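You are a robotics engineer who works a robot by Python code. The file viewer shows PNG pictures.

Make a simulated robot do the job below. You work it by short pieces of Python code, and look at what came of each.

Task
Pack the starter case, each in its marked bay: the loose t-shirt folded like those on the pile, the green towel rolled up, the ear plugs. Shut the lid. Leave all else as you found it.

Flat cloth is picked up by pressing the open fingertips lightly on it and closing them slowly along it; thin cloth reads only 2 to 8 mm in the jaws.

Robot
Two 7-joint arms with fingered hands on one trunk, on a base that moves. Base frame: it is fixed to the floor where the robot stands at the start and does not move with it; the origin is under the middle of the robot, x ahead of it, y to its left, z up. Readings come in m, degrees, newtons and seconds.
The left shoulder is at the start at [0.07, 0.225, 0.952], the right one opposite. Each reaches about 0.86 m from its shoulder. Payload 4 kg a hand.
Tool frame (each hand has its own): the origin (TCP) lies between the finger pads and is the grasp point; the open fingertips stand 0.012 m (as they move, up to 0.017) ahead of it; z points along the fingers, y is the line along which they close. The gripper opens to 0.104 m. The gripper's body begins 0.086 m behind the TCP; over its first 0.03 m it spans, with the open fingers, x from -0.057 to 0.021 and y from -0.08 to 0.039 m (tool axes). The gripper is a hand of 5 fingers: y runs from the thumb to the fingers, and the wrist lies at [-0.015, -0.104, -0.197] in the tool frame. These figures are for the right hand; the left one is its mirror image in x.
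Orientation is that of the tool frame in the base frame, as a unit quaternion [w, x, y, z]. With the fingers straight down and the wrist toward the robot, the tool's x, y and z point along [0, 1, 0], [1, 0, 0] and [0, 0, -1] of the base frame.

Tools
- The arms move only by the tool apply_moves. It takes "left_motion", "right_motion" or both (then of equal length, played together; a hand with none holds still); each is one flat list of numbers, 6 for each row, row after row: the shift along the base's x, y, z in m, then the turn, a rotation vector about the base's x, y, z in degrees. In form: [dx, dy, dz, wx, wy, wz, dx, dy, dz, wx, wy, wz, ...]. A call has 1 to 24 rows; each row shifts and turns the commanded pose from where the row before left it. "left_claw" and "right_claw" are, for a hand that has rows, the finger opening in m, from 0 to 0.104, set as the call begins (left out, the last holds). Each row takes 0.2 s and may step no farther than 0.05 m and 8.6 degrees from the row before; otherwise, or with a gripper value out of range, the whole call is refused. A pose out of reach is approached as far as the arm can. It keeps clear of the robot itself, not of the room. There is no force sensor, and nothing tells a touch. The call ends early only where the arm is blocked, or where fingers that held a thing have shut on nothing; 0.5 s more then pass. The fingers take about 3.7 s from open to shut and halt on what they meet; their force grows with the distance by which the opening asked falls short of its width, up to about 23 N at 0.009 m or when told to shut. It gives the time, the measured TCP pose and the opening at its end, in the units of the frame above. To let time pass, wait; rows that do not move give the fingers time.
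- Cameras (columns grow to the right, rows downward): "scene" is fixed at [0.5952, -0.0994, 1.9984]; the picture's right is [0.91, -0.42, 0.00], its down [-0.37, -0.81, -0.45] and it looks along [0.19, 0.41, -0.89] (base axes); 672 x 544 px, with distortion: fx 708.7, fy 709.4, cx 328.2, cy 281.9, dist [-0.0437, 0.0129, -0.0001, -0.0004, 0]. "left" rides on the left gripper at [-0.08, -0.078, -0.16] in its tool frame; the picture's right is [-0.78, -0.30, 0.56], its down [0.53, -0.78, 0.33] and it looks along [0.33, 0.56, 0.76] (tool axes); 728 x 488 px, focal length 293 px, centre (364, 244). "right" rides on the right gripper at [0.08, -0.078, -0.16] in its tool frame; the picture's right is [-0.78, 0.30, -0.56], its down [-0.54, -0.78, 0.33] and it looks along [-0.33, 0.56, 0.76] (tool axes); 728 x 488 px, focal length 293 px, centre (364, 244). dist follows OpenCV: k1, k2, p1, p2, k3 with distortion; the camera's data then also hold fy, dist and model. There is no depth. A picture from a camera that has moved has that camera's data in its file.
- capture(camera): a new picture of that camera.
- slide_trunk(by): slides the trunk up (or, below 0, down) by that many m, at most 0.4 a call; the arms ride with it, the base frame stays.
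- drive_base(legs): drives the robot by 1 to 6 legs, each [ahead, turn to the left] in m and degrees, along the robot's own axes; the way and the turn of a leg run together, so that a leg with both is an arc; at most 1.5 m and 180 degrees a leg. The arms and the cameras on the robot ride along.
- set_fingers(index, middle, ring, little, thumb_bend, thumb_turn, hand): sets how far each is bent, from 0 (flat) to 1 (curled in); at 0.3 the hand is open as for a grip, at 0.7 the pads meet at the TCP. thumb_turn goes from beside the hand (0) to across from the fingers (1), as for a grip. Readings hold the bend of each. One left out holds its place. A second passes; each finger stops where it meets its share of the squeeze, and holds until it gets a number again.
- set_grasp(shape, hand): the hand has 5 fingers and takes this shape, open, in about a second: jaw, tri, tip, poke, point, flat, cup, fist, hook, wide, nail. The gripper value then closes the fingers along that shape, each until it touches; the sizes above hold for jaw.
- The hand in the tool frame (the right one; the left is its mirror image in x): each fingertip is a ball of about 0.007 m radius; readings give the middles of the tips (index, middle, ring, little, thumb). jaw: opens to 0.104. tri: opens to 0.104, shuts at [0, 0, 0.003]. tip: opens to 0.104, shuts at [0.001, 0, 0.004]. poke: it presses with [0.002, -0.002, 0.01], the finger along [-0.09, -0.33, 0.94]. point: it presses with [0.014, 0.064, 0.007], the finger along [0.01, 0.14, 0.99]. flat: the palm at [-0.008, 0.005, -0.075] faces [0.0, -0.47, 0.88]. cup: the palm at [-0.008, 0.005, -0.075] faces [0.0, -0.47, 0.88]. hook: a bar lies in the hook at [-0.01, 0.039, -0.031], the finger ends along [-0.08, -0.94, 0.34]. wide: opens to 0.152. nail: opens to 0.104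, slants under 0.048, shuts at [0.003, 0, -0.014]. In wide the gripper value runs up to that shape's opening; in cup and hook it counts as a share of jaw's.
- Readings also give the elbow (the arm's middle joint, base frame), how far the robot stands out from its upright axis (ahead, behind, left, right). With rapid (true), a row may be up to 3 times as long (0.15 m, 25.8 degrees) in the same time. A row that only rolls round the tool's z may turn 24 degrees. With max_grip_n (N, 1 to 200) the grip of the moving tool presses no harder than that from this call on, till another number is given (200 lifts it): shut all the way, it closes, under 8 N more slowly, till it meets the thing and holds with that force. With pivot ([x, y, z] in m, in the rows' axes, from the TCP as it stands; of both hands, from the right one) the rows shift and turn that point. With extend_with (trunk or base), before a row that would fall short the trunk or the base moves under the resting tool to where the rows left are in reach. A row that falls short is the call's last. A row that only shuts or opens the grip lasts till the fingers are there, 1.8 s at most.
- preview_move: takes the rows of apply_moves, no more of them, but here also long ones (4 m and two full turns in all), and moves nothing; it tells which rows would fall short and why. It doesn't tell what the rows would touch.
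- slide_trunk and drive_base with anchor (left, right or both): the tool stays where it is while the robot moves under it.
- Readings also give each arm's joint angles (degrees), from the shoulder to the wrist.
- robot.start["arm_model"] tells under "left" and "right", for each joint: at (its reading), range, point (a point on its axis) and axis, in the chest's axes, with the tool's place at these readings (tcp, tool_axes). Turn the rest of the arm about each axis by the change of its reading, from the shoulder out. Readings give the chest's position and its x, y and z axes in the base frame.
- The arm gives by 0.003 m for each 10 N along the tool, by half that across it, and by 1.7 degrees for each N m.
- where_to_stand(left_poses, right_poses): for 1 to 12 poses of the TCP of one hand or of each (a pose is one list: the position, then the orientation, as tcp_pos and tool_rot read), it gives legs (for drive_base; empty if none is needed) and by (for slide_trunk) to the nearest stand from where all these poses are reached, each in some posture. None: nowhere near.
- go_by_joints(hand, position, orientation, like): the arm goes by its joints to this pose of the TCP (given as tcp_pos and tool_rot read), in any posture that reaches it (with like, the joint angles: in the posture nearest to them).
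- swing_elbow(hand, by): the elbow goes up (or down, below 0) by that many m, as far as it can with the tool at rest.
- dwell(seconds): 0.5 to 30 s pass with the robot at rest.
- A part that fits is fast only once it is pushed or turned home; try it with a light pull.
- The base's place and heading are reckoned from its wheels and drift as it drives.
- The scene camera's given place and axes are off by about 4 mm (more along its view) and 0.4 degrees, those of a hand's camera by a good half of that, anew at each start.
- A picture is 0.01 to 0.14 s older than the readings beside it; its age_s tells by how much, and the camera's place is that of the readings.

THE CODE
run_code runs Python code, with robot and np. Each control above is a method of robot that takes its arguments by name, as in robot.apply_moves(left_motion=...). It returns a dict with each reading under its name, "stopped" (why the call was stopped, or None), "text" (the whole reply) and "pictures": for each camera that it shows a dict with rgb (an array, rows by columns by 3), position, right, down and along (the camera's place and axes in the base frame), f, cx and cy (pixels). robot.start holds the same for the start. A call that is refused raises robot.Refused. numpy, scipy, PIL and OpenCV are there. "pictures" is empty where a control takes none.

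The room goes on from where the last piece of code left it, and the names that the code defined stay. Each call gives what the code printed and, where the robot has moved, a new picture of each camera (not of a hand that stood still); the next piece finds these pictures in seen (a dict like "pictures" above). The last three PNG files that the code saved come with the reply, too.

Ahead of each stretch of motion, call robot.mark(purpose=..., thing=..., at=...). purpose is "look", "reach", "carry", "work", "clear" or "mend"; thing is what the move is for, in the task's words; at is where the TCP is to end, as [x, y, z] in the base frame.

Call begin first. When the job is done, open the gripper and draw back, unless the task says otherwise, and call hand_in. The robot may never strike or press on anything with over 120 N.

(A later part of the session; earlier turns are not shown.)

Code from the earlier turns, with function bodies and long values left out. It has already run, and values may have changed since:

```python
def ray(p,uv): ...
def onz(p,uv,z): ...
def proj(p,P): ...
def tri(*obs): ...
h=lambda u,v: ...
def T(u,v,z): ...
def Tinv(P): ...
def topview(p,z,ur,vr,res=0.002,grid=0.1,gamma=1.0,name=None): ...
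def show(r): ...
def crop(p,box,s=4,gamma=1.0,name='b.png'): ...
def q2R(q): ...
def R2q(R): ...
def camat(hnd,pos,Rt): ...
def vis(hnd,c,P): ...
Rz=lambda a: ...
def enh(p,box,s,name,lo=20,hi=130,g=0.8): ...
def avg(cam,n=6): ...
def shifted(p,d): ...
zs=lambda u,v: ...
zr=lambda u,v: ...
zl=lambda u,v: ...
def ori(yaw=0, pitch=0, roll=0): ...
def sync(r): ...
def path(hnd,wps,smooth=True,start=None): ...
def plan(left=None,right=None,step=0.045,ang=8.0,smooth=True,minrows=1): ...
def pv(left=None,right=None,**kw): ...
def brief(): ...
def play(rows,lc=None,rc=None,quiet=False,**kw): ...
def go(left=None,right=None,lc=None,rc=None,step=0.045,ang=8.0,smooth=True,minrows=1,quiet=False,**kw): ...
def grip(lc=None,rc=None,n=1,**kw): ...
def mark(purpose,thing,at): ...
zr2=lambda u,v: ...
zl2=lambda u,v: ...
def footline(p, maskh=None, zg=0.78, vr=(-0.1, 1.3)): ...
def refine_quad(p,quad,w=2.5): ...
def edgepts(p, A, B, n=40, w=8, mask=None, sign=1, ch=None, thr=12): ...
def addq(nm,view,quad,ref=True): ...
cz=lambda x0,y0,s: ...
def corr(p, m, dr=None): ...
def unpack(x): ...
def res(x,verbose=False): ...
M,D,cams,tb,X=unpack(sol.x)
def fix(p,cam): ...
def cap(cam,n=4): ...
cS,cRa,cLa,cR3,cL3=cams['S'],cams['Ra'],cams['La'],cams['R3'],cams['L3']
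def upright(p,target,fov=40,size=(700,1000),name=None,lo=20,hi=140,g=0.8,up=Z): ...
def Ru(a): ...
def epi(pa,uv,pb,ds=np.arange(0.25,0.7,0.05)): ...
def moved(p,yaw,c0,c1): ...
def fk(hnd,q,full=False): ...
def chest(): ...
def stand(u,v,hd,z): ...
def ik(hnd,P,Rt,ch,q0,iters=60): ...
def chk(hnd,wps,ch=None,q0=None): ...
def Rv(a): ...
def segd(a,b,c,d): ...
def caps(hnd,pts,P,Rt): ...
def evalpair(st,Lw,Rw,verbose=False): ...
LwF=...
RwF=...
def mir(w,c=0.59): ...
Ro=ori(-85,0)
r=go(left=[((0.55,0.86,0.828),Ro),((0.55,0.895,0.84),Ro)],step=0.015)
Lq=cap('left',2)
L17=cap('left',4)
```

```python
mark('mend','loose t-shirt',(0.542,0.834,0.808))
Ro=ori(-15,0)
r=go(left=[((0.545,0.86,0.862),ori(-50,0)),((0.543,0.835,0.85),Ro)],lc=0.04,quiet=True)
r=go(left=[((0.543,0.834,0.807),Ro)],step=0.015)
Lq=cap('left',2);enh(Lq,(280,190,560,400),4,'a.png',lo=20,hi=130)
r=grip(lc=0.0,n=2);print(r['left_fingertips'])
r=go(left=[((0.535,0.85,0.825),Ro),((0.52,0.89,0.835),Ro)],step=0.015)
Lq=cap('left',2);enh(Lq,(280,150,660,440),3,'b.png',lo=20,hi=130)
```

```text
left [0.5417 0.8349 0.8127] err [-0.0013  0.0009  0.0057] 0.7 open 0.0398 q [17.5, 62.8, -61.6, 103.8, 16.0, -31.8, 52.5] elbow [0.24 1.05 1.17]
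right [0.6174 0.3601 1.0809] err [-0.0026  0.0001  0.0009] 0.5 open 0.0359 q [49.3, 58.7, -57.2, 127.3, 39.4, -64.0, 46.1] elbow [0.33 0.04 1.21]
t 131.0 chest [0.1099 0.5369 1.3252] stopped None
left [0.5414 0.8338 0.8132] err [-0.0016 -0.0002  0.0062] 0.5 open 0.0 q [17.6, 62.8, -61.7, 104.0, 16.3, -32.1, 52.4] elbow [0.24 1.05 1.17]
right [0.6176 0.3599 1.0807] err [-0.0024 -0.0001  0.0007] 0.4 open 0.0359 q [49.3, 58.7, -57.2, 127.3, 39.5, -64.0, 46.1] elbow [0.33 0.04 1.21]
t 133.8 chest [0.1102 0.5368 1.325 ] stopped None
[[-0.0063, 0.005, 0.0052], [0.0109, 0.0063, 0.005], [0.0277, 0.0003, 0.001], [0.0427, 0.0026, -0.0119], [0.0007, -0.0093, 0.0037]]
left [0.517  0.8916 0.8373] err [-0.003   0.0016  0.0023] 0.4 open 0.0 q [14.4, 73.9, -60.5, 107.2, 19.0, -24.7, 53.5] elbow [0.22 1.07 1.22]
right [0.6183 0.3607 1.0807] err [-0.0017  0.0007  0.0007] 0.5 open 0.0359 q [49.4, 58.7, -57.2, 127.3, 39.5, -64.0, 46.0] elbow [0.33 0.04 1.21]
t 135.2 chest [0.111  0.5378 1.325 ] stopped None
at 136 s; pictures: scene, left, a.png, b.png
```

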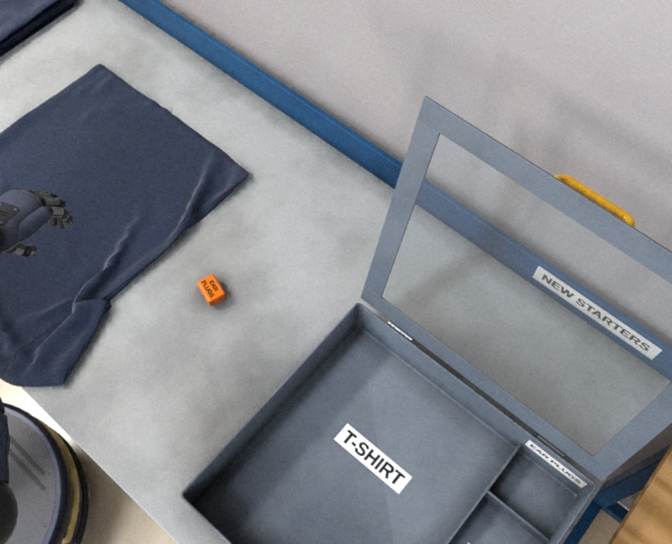

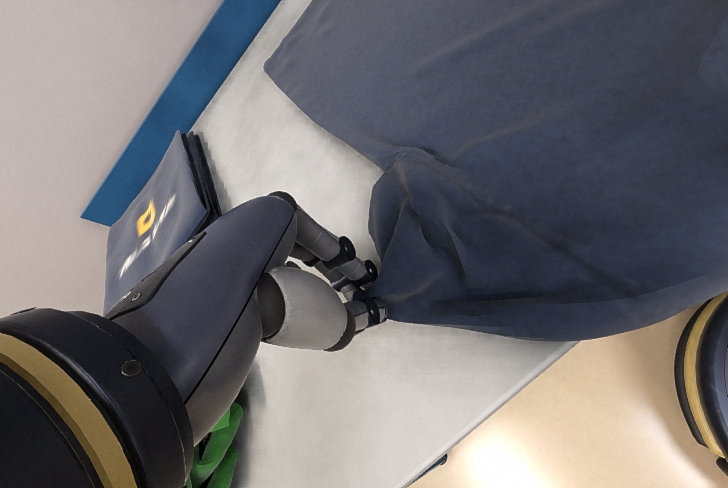

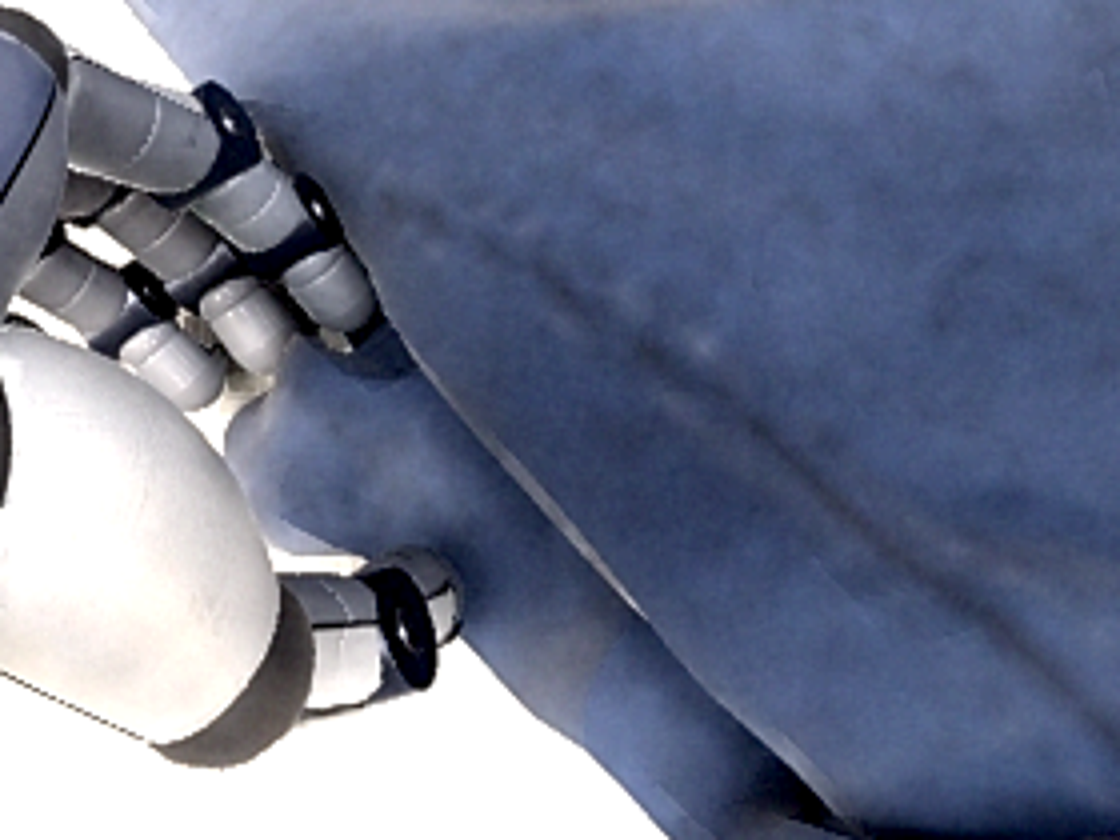

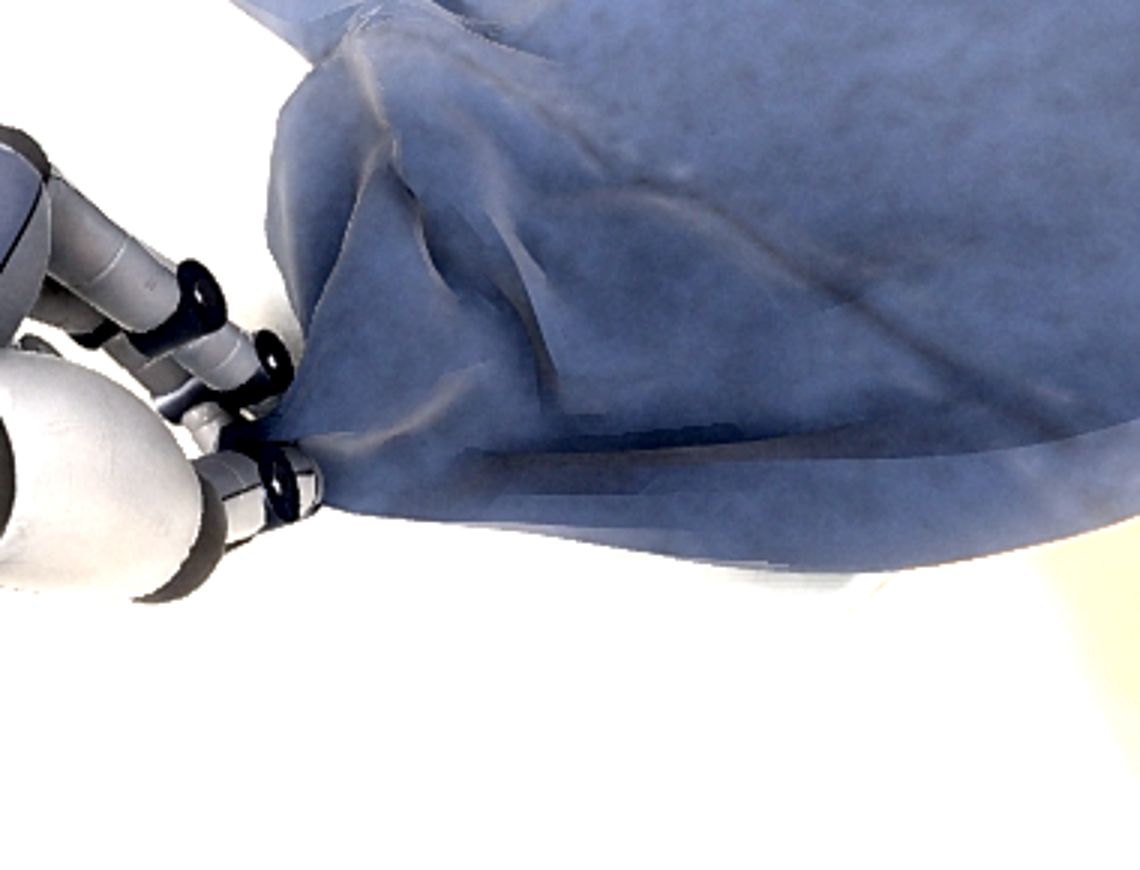

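```python
L18=cap('left',3);S18=cap('scene',3)
topview(L18,0.805,(0.33,1.10),(0.50,1.0),res=0.0008,grid=0.05,gamma=0.55,name='a.png')
topview(S18,0.805,(0.33,1.10),(0.2,1.0),res=0.001,grid=0.05,gamma=0.55,name='b.png')
LwF=[((0.52,0.89,0.835),ori(-15,0)),((0.52,0.85,0.90),Ru(10)@ori(-25,0)),((0.52,0.73,0.92),Ru(20)@ori(-35,0)),((0.52,0.58,0.83),Ru(30)@ori(-40,0))]
RwF=[((1.005,0.803,0.81),ori(75,0,-12)),((1.005,0.79,0.84),ori(75,0,-12)),((1.005,0.73,0.86),Ru(20)@ori(75,0,-12)),((1.005,0.68,0.83),Ru(40)@ori(75,0,-12))]
for st in[(0.31,0.538,35,1.325),(0.31,0.538,40,1.325),(0.33,0.538,35,1.325)]:
    print(st,evalpair(st,LwF,RwF,True))
```

```text
[ 39.  59. -88. 113.  28. -29.  27.] [ 55.   8. -58.  18.  75. -29. -51.] 0.0 0.001 0.306 [0.18 1.05 1.18] [0.74 0.53 1.15]
[ 42.  57. -87. 129.  26. -50.  22.] [ 54.  18. -63.  38.  66. -34. -33.] 0.0 0.0 0.288 [0.19 1.06 1.18] [0.76 0.48 1.14]
[ 39.  33. -91. 135.  14. -82.  23.] [ 39.  33. -49.  57.  93. -24. -57.] 0.0 0.0 0.259 [0.29 1.   1.1 ] [0.75 0.36 1.11]
[  24.    4. -103.  107.   -4.  -91.   22.] [  27.   22.   -8.   39.  117.  -47. -108.] 0.0 0.0 0.153 [0.35 0.84 1.02] [0.69 0.38 1.06]
(0.31, 0.538, 35, 1.325) (np.float64(0.001), np.float64(0.153), np.float64(0.638))
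[ 43.  53. -90. 110.  34. -31.  21.] [ 58.  22. -85.  35.  87. -23. -31.] 0.0 0.0 0.306 [0.17 1.04 1.17] [0.78 0.5  1.16]
[ 46.  51. -88. 126.  30. -50.  18.] [ 60.  29. -87.  47.  77. -25. -18.] 0.0 0.0 0.288 [0.18 1.05 1.17] [0.8  0.47 1.18]
[ 42.  29. -93. 132.  17. -80.  20.] [ 40.  44. -61.  63. 106. -15. -57.] 0.0 0.0 0.256 [0.28 0.99 1.1 ] [0.78 0.35 1.14]
[  26.    2. -105.  105.   -2.  -89.   21.] [  20.   26.   -5.   46.  119.  -45. -106.] 0.0 0.0 0.152 [0.33 0.84 1.03] [0.69 0.38 1.05]
(0.31, 0.538, 40, 1.325) (np.float64(0.0), np.float64(0.152), np.float64(0.623))
[ 37.  62. -88. 115.  25. -28.  29.] [ 58.  15. -85.  33.  83. -24. -30.] 0.0 0.0 0.306 [0.18 1.05 1.19] [0.78 0.5  1.16]
[ 40.  60. -87. 131.  23. -49.  23.] [ 60.  23. -87.  46.  73. -27. -16.] 0.0 0.0 0.288 [0.2  1.06 1.19] [0.8  0.46 1.17]
[ 36.  35. -92. 137.  11. -82.  22.] [ 45.  39. -69.  63. 101. -14. -50.] 0.0 0.0 0.27 [0.29 1.   1.1 ] [0.79 0.35 1.14]
[  21.    6. -103.  109.   -8.  -92.   21.] [  21.   23.  -11.   48.  119.  -43. -105.] 0.0 0.0 0.164 [0.34 0.84 1.02] [0.7  0.36 1.05]
(0.33, 0.538, 35, 1.325) (np.float64(0.0), np.float64(0.164), np.float64(0.625))
at 136 s; pictures: a.png, b.png
```

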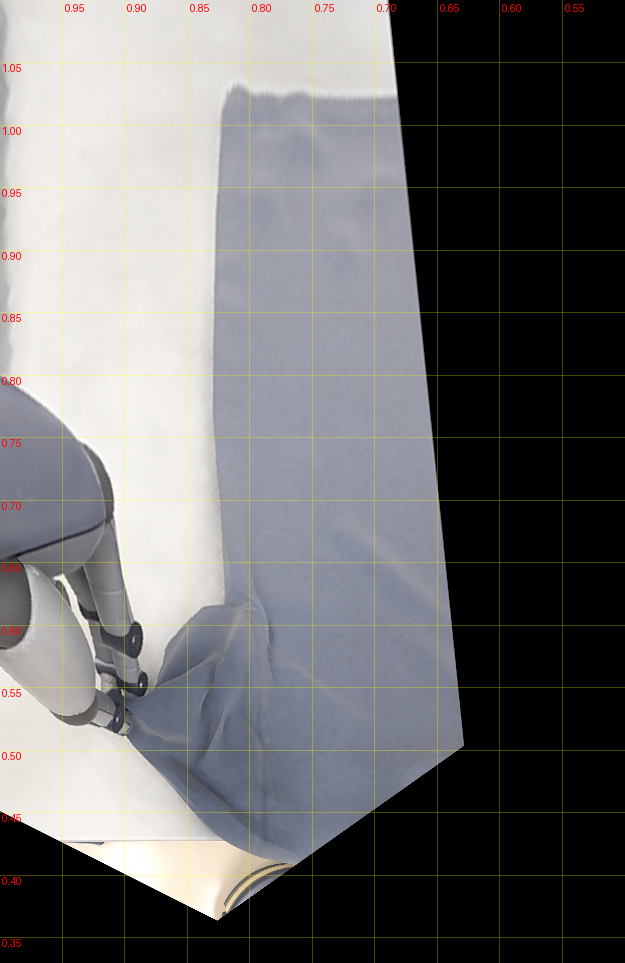

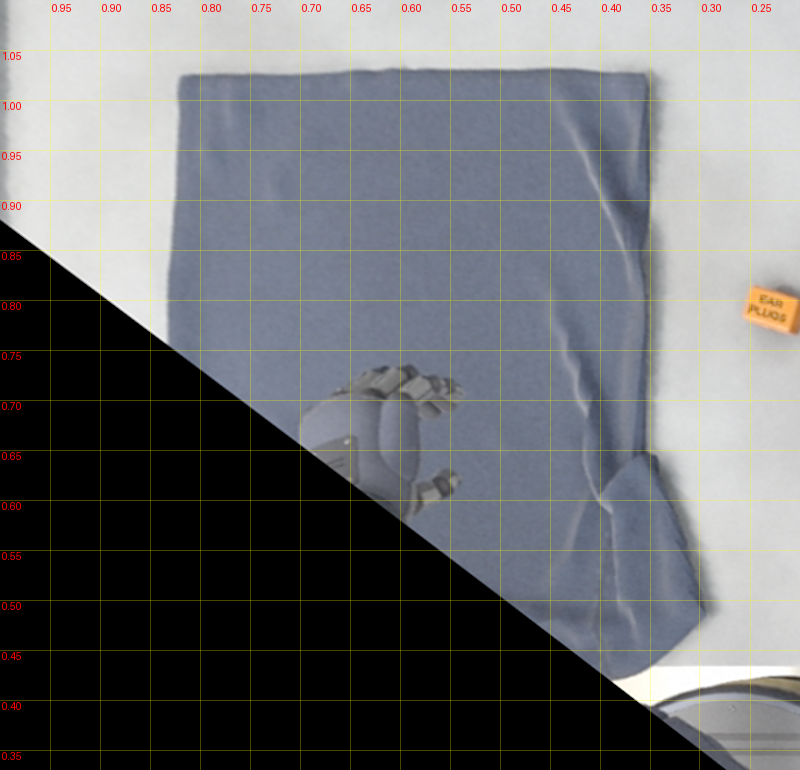

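```python
st=(0.315,0.60,33,1.325)
ev=evalpair(st,LwF,RwF,True);print(ev)
if ev[0]<0.003:
    mark('reach','loose t-shirt',(0.83,0.73,1.08))
    r=robot.drive_base(legs=[[0.215,33]],anchor='left');sync(r);brief();print(r['robot x, y, heading'])
```

```text
[ 32.  56. -87. 120.  13. -38.  40.] [ 58.  23. -89.  41.  87. -23. -33.] 0.0 0.0 0.306 [0.2  1.11 1.16] [0.78 0.5  1.16]
[ 36.  51. -88. 134.  14. -60.  31.] [ 60.  29. -88.  52.  78. -25. -22.] 0.0 0.0 0.288 [0.23 1.1  1.15] [0.79 0.47 1.18]
[ 34.  23. -94. 133.   7. -91.  27.] [ 40.  42. -59.  63. 110. -20. -65.] 0.0 0.0 0.227 [0.33 1.01 1.07] [0.75 0.37 1.13]
[  17.   -4. -102.   99.  -10.  -94.   22.] [  23.   26.   -9.   42.  120.  -50. -108.] 0.0 0.0 0.131 [0.35 0.84 1.01] [0.69 0.4  1.06]
(np.float64(0.0), np.float64(0.131), np.float64(0.614))
left [0.5187 0.8968 0.8365] err [0. 0. 0.] 0.0 open 0.0 q [21.8, 56.0, -74.7, 120.5, 16.7, -39.6, 31.2] elbow [0.17 1.09 1.14]
right [0.8404 0.7371 1.08  ] err [0. 0. 0.] 0.0 open 0.0359 q [49.0, 58.5, -56.7, 127.3, 39.5, -64.4, 46.1] elbow [0.78 0.31 1.21]
t 141.8 chest [0.3208 0.6004 1.3243] stopped None
[0.0387, 0.68, 58.8]
at 142 s; pictures: scene, right, left
```

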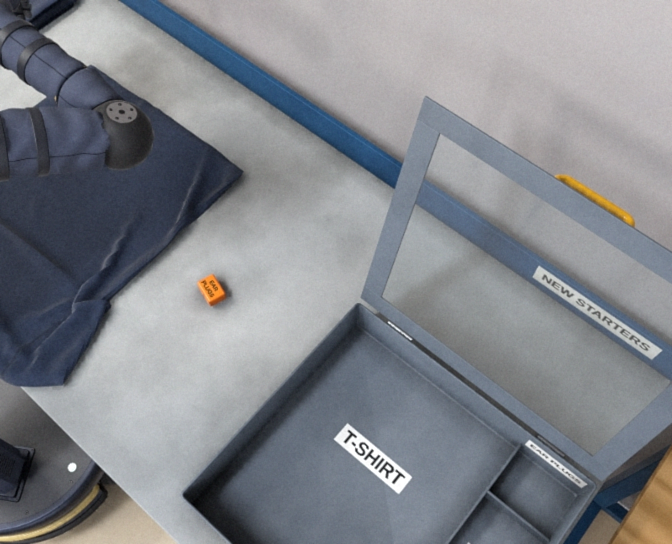

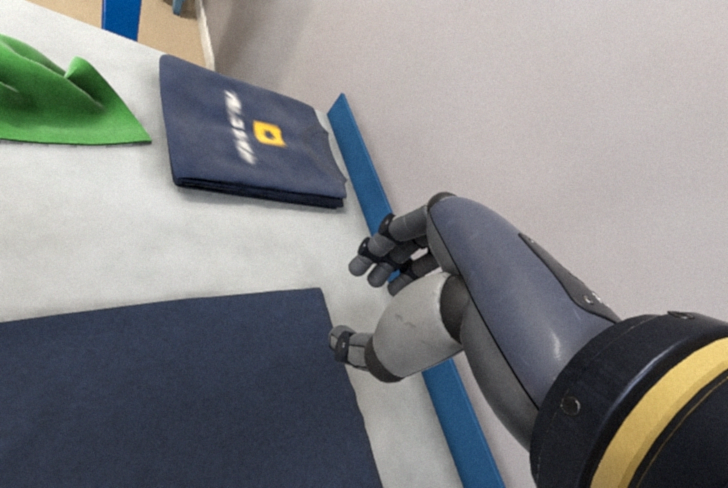

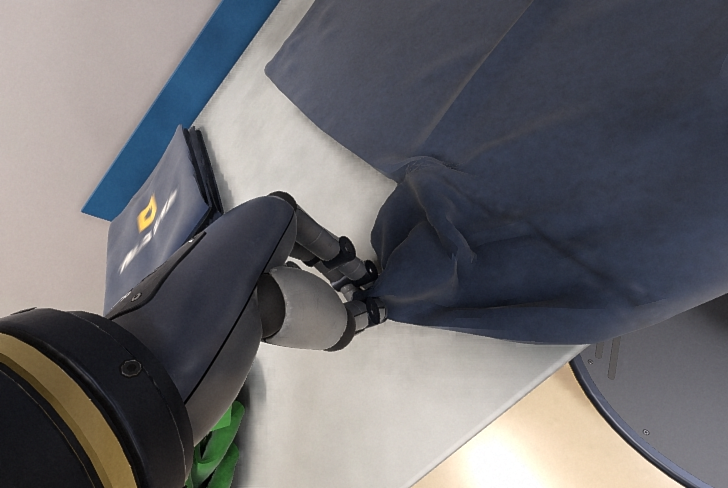

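```python
L19=cap('left',3);S19=cap('scene',3);R19=cap('right',3);ZT=0.801
topview(S19,0.803,(0.33,1.22),(0.2,1.1),res=0.001,grid=0.05,gamma=0.55,name='a.png')
topview(R19,0.803,(0.60,1.22),(0.55,1.4),res=0.0008,grid=0.05,gamma=0.55,name='b.png')
topview(L19,0.803,(0.33,1.22),(0.5,1.1),res=0.001,grid=0.05,gamma=0.55,name='c.png')
for nm,p in(('R',R19),('L',L19),('S',S19),('La',cLa),('Ra',cRa)):
    o=footline(p,zg=ZT)
    if len(o)>2: k=np.polyfit(o[:,1]-0.6,o[:,0],1);print(nm,len(o),o[:,1].min().round(2),o[:,1].max().round(2),k)
cL2,cR2=cams['L2'],cams['R2']
for nm,a,b,c in [('near-right',(554,137),(212,156),(174,179)),('near-left',(429,160),(146,41),(162,55)),('far-right',(549,27),(326,128),(346,196)),('logo',(484,93),(253,91),(268,132)),('towel corner',(510,160),(178,129),(150,142))]:
    X,e=tri((cL2,a),(cR2,b));print(nm,Tinv(X),e,Tinv(onz(R19,c,X[2])))
```

```text
R 11 0.5 1.0 [-0.0214  1.1939]
L 13 0.76 1.0 [-0.0139  1.1871]
S 40 -0.06 0.8 [-0.0042  1.192 ]
La 24 0.1 0.56 [-0.0015  1.1907]
Ra 33 0.06 0.98 [-0.0036  1.1914]
near-right [0.8014 1.0136 0.8226] [0.0009, 0.0009] [0.7957 1.0195 0.8226]
near-left [0.8054 1.2791 0.8325] [0.003, 0.003] [0.7917 1.2792 0.8325]
far-right [1.0913 1.0107 0.8482] [0.0069, 0.0069] [1.0997 1.0201 0.8482]
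logo [0.9702 1.1509 0.8307] [0.0001, 0.0001] [0.9635 1.1657 0.8307]
towel corner [0.7799 1.0981 0.8015] [0.0011, 0.0011] [0.7722 1.1017 0.8015]
at 142 s; pictures: a.png, b.png, c.png
```

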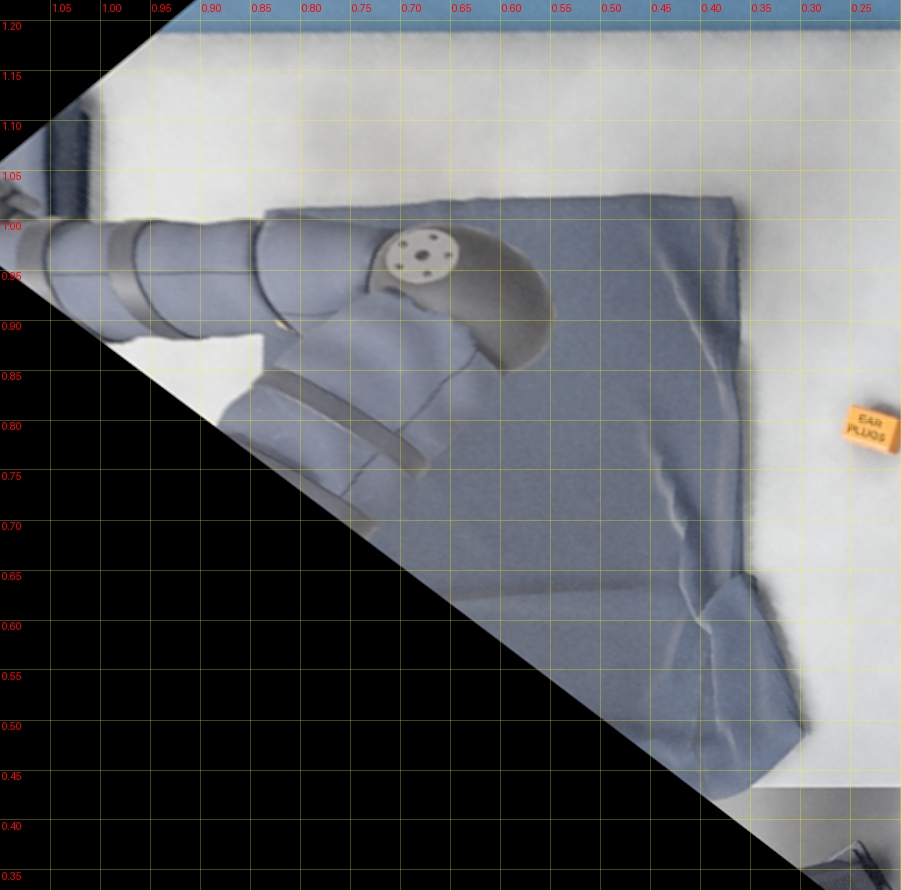

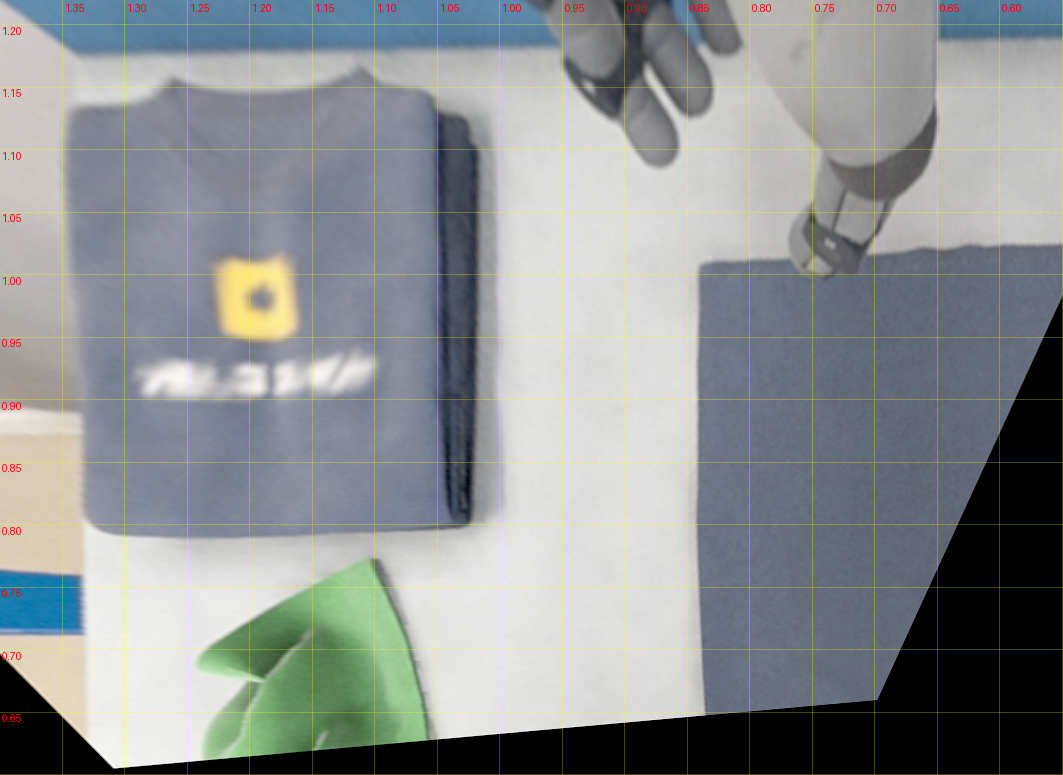

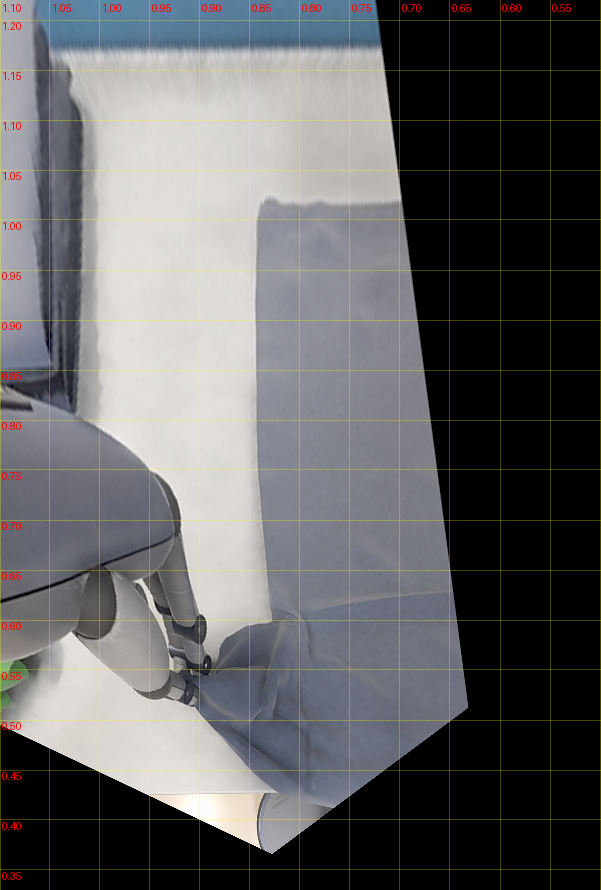

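```python
RoR=ori(80,0,-12)
Rw=[((0.975,0.805,0.88),RoR),((0.988,0.811,0.835),RoR)]
p_=pv(right=Rw+[((0.988,0.811,0.8105),RoR)])
mark('reach','loose t-shirt',(0.988,0.811,0.811))
if 'every row is in reach' in p_['text']:
    r=go(right=Rw,rc=0.03)
    Rq=cap('right',3);topview(Rq,0.803,(0.88,1.08),(0.72,0.92),res=0.0003,grid=0.025,gamma=0.6,name='a.png')
```

```text
rows 8 every row is in reach
right fingertips at the last pose, as now bent (base frame): [[0.545, 1.172, 0.806], [0.561, 1.177, 0.81], [0.575, 1.181, 0.817], [0.587, 1.186, 0.832], [0.563, 1.125, 0.808]]
left [0.5185 0.8964 0.8369] err [-0.0002 -0.0005  0.0004] 0.1 open 0.0 q [21.8, 56.0, -74.7, 120.6, 16.8, -39.6, 31.2] elbow [0.17 1.09 1.14]
right [0.9874 0.8106 0.8356] err [-0.0006 -0.0004  0.0006] 0.3 open 0.0292 q [52.7, 28.1, -72.9, 54.2, 69.8, -31.5, -28.4] elbow [0.78 0.47 1.15]
t 143.8 chest [0.3202 0.5998 1.3238] stopped None
at 144 s; pictures: scene, right, a.png
```

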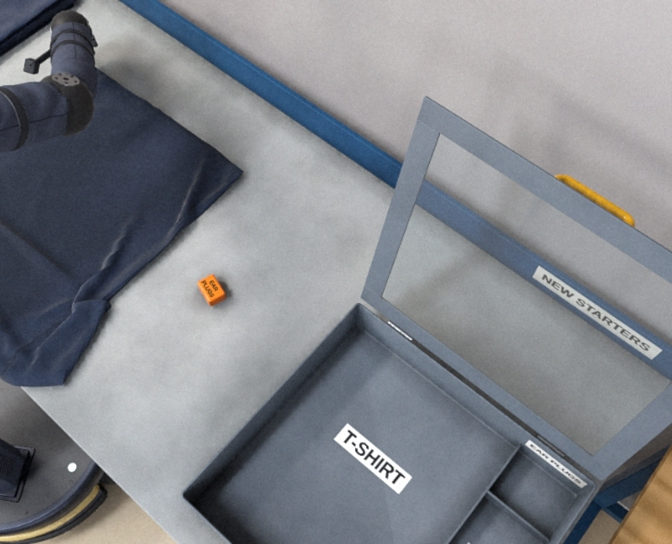

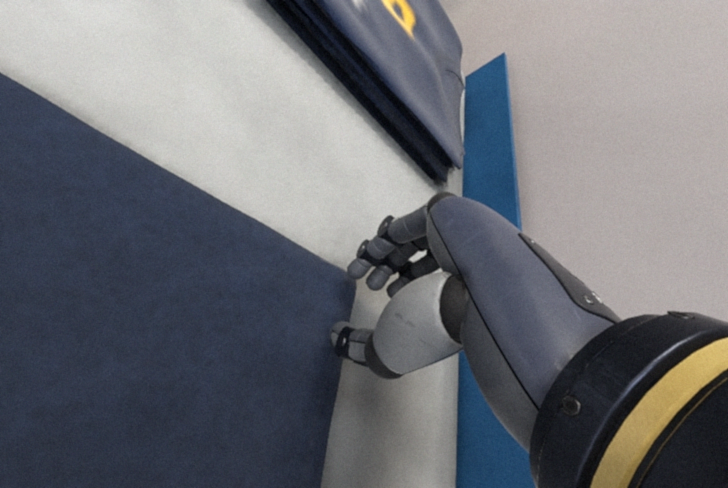

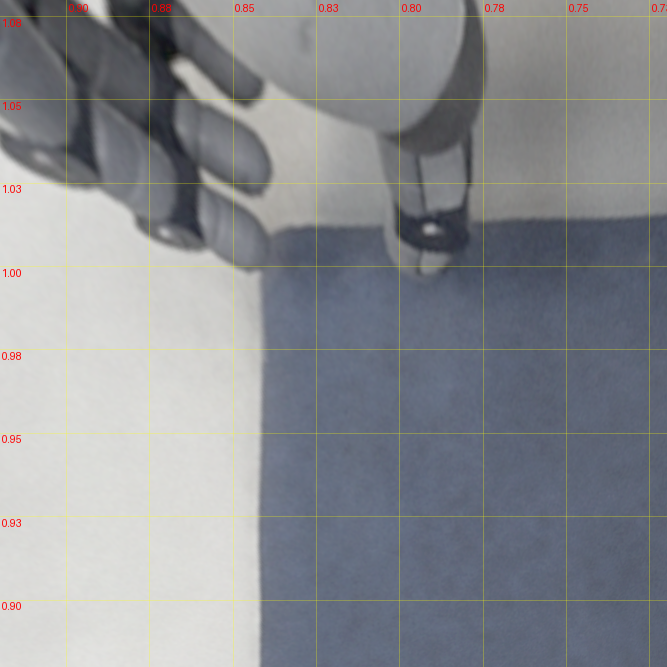

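```python
r=go(right=[((0.987,0.811,0.811),RoR)],step=0.013)
r=go(right=[((0.985,0.797,0.811),RoR)],rc=0.0,minrows=6,quiet=True)
r=grip(rc=0.0,n=1);print(r['right_fingertips'])
mark('work','loose t-shirt',(0.985,0.685,0.828))
r=go(right=[((0.985,0.785,0.842),Ru(8)@RoR)],left=[((0.52,0.865,0.89),Ru(6)@ori(-22,0))],step=0.02)
```

```text
left [0.5178 0.8968 0.8369] err [-0.0009 -0.      0.0004] 0.2 open 0.0 q [21.8, 56.0, -74.7, 120.6, 16.7, -39.6, 31.2] elbow [0.17 1.09 1.14]
right [0.9864 0.8116 0.8141] err [-0.0006  0.0006  0.0031] 0.3 open 0.0292 q [51.1, 25.4, -71.9, 48.9, 72.6, -29.1, -33.7] elbow [0.77 0.48 1.14]
t 144.7 chest [0.3192 0.6002 1.3239] stopped None
left [0.5179 0.8964 0.8369] err [-0.0008 -0.0004  0.0004] 0.2 open 0.0 q [21.8, 56.0, -74.7, 120.6, 16.8, -39.6, 31.2] elbow [0.17 1.09 1.14]
right [0.9838 0.7977 0.8146] err [-0.0012  0.0007  0.0036] 0.2 open 0.0 q [50.1, 28.2, -71.8, 52.5, 71.8, -29.2, -32.2] elbow [0.78 0.47 1.14]
t 147.2 chest [0.3192 0.5999 1.3238] stopped None
[[0.0058, 0.0054, 0.0043], [-0.0103, 0.0058, 0.0048], [-0.0275, -0.002, 0.0011], [-0.043, 0.002, -0.0142], [-0.0025, -0.0034, 0.0027]]
left [0.5197 0.8646 0.8902] err [-0.0003 -0.0004  0.0002] 0.4 open 0.0 q [26.7, 54.1, -76.6, 131.6, 18.2, -53.6, 25.0] elbow [0.19 1.09 1.14]
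right [0.9841 0.7846 0.843 ] err [-0.0009 -0.0004  0.001 ] 0.1 open 0.0 q [46.8, 35.6, -67.9, 62.4, 77.2, -25.2, -35.6] elbow [0.78 0.42 1.14]
t 149.1 chest [0.3207 0.6003 1.3238] stopped None
at 149 s; pictures: scene, right, left
```

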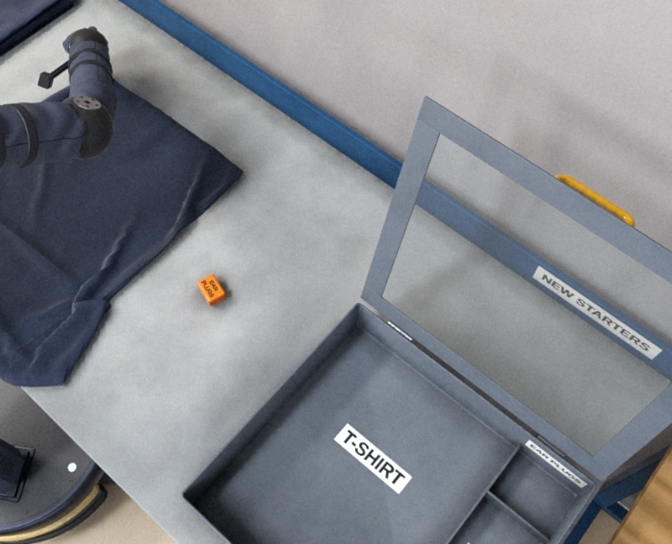

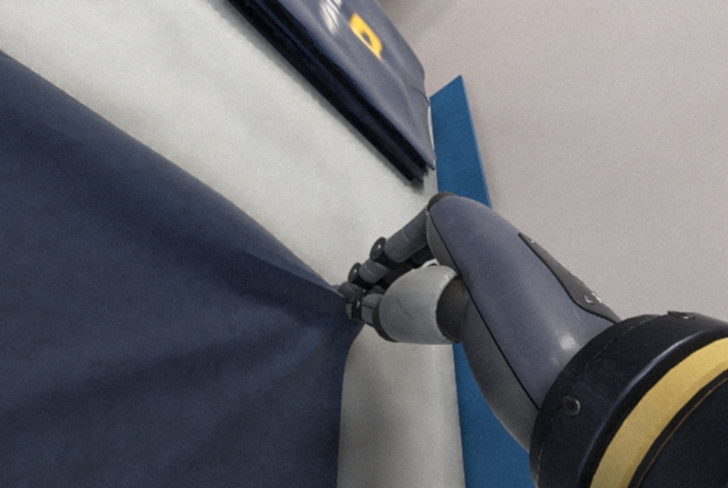

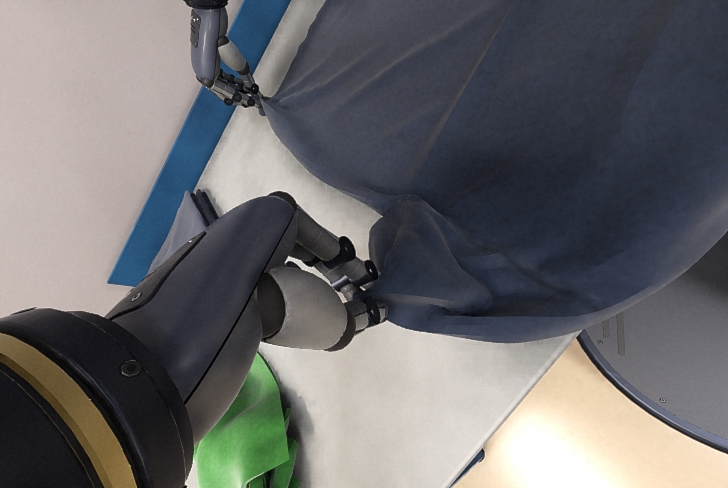

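```python
Lw=[((0.51,0.80,0.925),Ru(12)@ori(-30,0)),((0.505,0.71,0.93),Ru(20)@ori(-35,0))]
Rw=[((0.99,0.762,0.862),Ru(16)@RoR),((0.992,0.728,0.865),Ru(26)@RoR)]
p_=pv(left=Lw,right=Rw)
if 'every row is in reach' in p_['text']: r=go(left=Lw,right=Rw,step=0.025)
```

```text
rows 4 left hand would fall short: row 3, 4 (row 3: the arm would meet the robot's body; short by 0.004 m and 0.0 degrees; the last pose is in reach with the trunk moved by 0.05 m; with extend_with the robot looks for a place from which the rows are in reach)
left fingertips at the last pose, as now bent (base frame): [[0.164, 0.849, 0.922], [0.167, 0.866, 0.926], [0.166, 0.882, 0.937], [0.172, 0.892, 0.953], [0.151, 0.857, 0.928]]
right fingertips at the last pose, as now bent (base frame): [[0.588, 1.081, 0.864], [0.604, 1.086, 0.865], [0.621, 1.081, 0.868], [0.636, 1.08, 0.883], [0.598, 1.075, 0.862]]
at 150 s; pictures: scene
```

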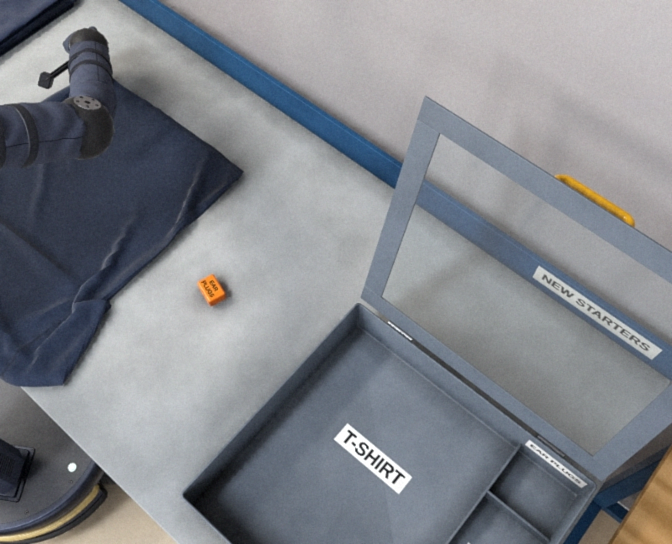

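```python
def ok(left=None,right=None,**kw):
    rows=plan(left,right,**kw);N=len(next(iter(rows.values())))
    if N>24:
        kw=dict(kw);f=N/23.;kw['step']=kw.get('step',0.045)*f;kw['ang']=kw.get('ang',8.)*f;rows=plan(left,right,**kw)
    t=robot.preview_move(**{k+'_motion':[float(x) for x in v.ravel()] for k,v in rows.items()})['text']
    good='every row is in reach' in t
    return good,('ok %d'%N if good else ' | '.join(l[:170] for l in t.split('\n') if 'short' in l))
Rw=[((0.99,0.762,0.862),Ru(16)@RoR),((0.992,0.728,0.865),Ru(26)@RoR),((0.99,0.68,0.83),Ru(40)@RoR)]
for yaw,ru,rv in[(-70,20,0),(-70,0,0),(-90,25,0),(-50,0,0),(-70,20,15),(-70,20,-15),(-100,10,0)]:
    Lw=[((0.51,0.80,0.92),Ru(ru*.3)@ori(-22+(yaw+22)*.5,0)),((0.505,0.71,0.92),Rv(rv*.7)@Ru(ru*.6)@ori(-22+(yaw+22)*.85,0)),((0.515,0.575,0.83),Rv(rv)@Ru(ru)@ori(yaw,0))]
    print(yaw,ru,rv,ok(left=Lw,right=Rw,step=0.025))
```

```text
-70 20 0 (True, 'ok 14')
-70 0 0 (True, 'ok 14')
-90 25 0 (True, 'ok 15')
-50 0 0 (True, 'ok 14')
-70 20 15 (True, 'ok 14')
-70 20 -15 (False, "left hand would fall short: row 8, 9, 10, 11 (row 8: the arm would meet the robot's body; short by 0.01 m and 1.0 degrees; another posture of the arm reaches the last pos")
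-100 10 0 (True, 'ok 16')
at 150 s; pictures: scene
```

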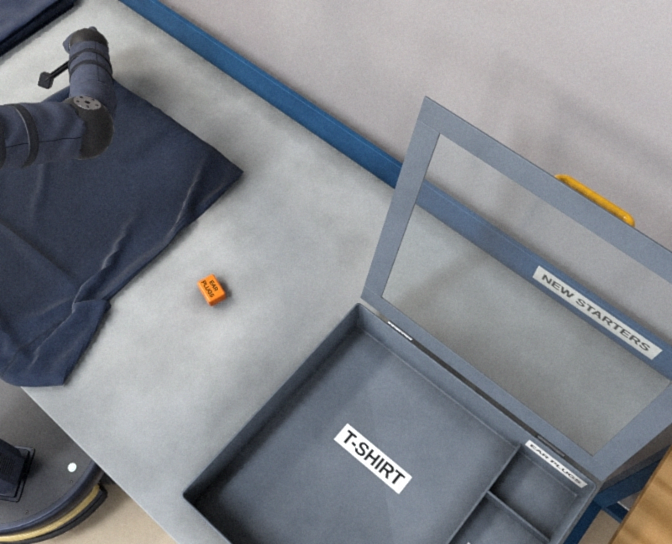

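```python
yaw,ru=-70,20
Lw=[((0.51,0.80,0.92),Ru(ru*.3)@ori(-46,0)),((0.505,0.71,0.92),Ru(ru*.6)@ori(-63,0))]
r=go(left=Lw,right=Rw[:2],step=0.025)
```

```text
left [0.5048 0.7092 0.9199] err [-0.0002 -0.0008 -0.0001] 0.3 open 0.0 q [40.0, 27.1, -92.0, 132.4, 33.5, -74.8, 2.5] elbow [0.34 1.04 1.09]
right [0.9907 0.7269 0.8652] err [-0.0013 -0.0011  0.0002] 0.2 open 0.0 q [27.5, 40.9, -40.7, 66.2, 114.8, -27.0, -81.7] elbow [0.73 0.36 1.1 ]
t 151.9 chest [0.3209 0.5999 1.3236] stopped None
at 152 s; pictures: scene, right, left
```

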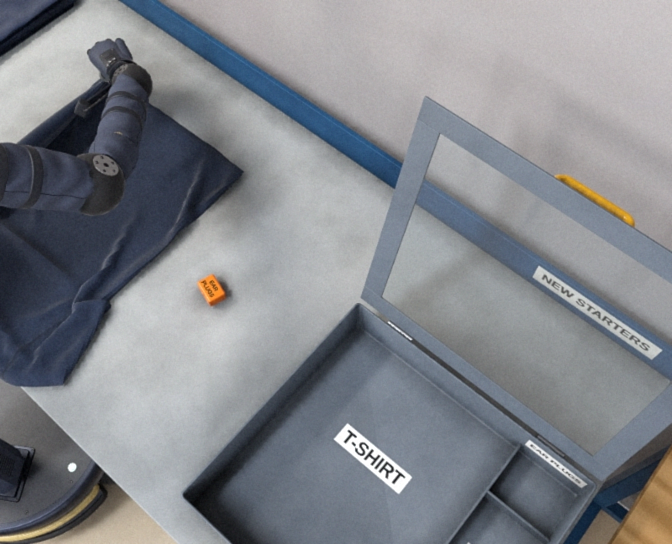

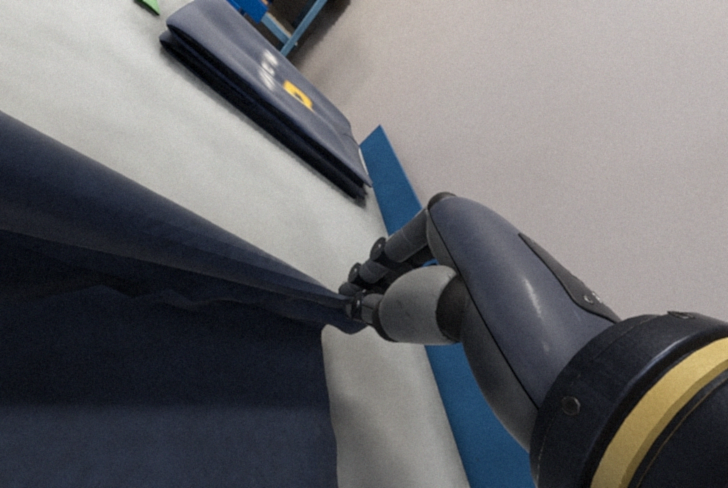

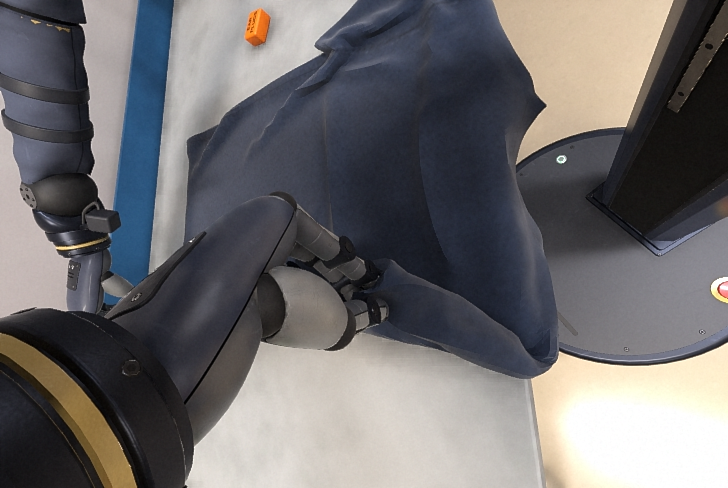

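```python
r=go(left=[((0.51,0.62,0.875),Ru(17)@ori(-68,0)),((0.515,0.578,0.832),Ru(20)@ori(-70,0))],right=[((0.99,0.695,0.85),Ru(35)@RoR),((0.99,0.675,0.832),Ru(40)@RoR)],step=0.025)
L20=cap('left',2);S20=cap('scene',3);R20=cap('right',3)
topview(S20,0.812,(0.33,1.10),(0.25,0.9),res=0.001,grid=0.05,gamma=0.55,name='a.png')
topview(L20,0.812,(0.33,1.10),(0.25,0.9),res=0.001,grid=0.05,gamma=0.55,name='b.png')
```

```text
left [0.5146 0.5775 0.8323] err [-0.0004 -0.0005  0.0003] 0.2 open 0.0 q [31.1, 0.0, -103.1, 104.4, 22.9, -78.1, 2.7] elbow [0.4  0.9  1.04]
right [0.9886 0.6748 0.8329] err [-0.0014 -0.0002  0.0009] 0.1 open 0.0 q [18.4, 32.5, -18.5, 49.4, 133.7, -47.6, -114.1] elbow [0.69 0.37 1.06]
t 154.2 chest [0.3205 0.6008 1.3246] stopped None
at 154 s; pictures: scene, right, left, a.png, b.png
```

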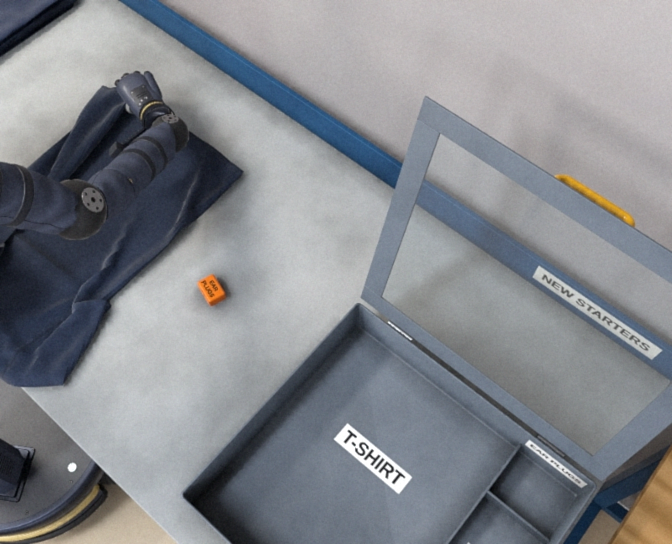

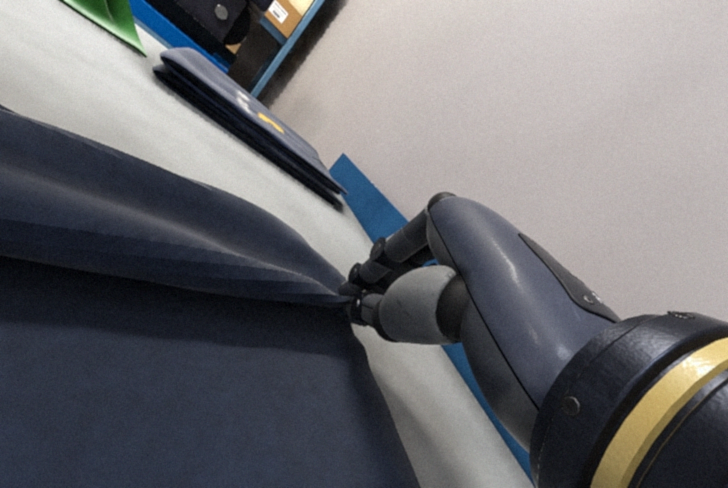

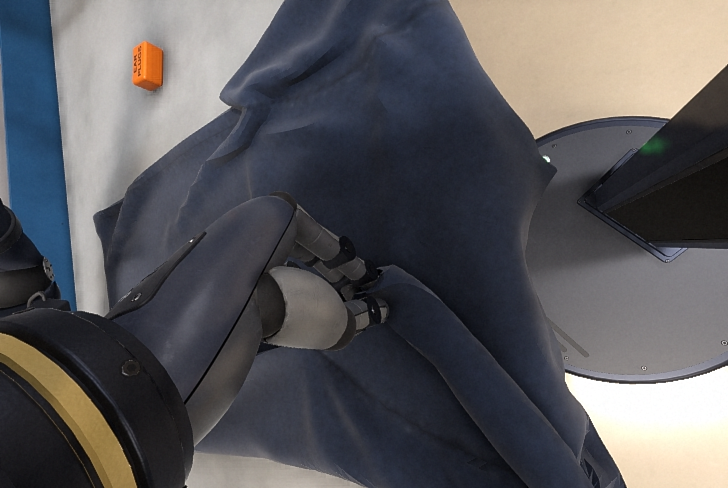

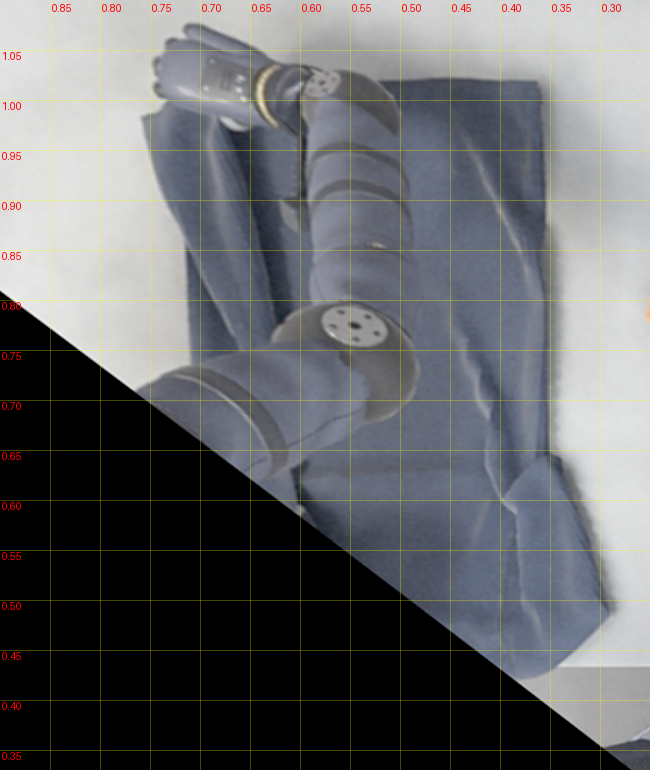

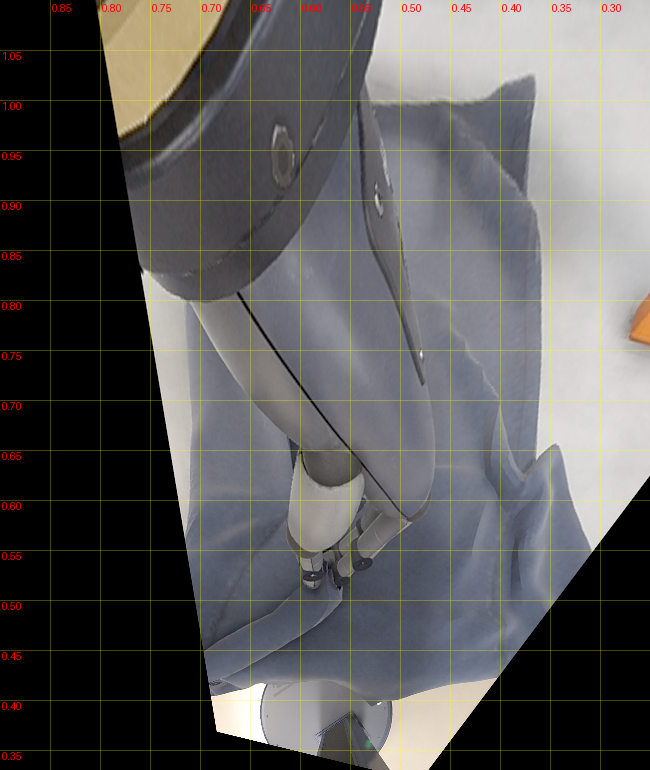

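```python
enh(S20,(10,60,190,240),6,'a.png',lo=15,hi=110)
upright(R20,T(.92,.70,.82),fov=60,size=(1200,700),name='b.png',lo=10,hi=90)
```

```text
at 154 s; pictures: a.png, b.png
```

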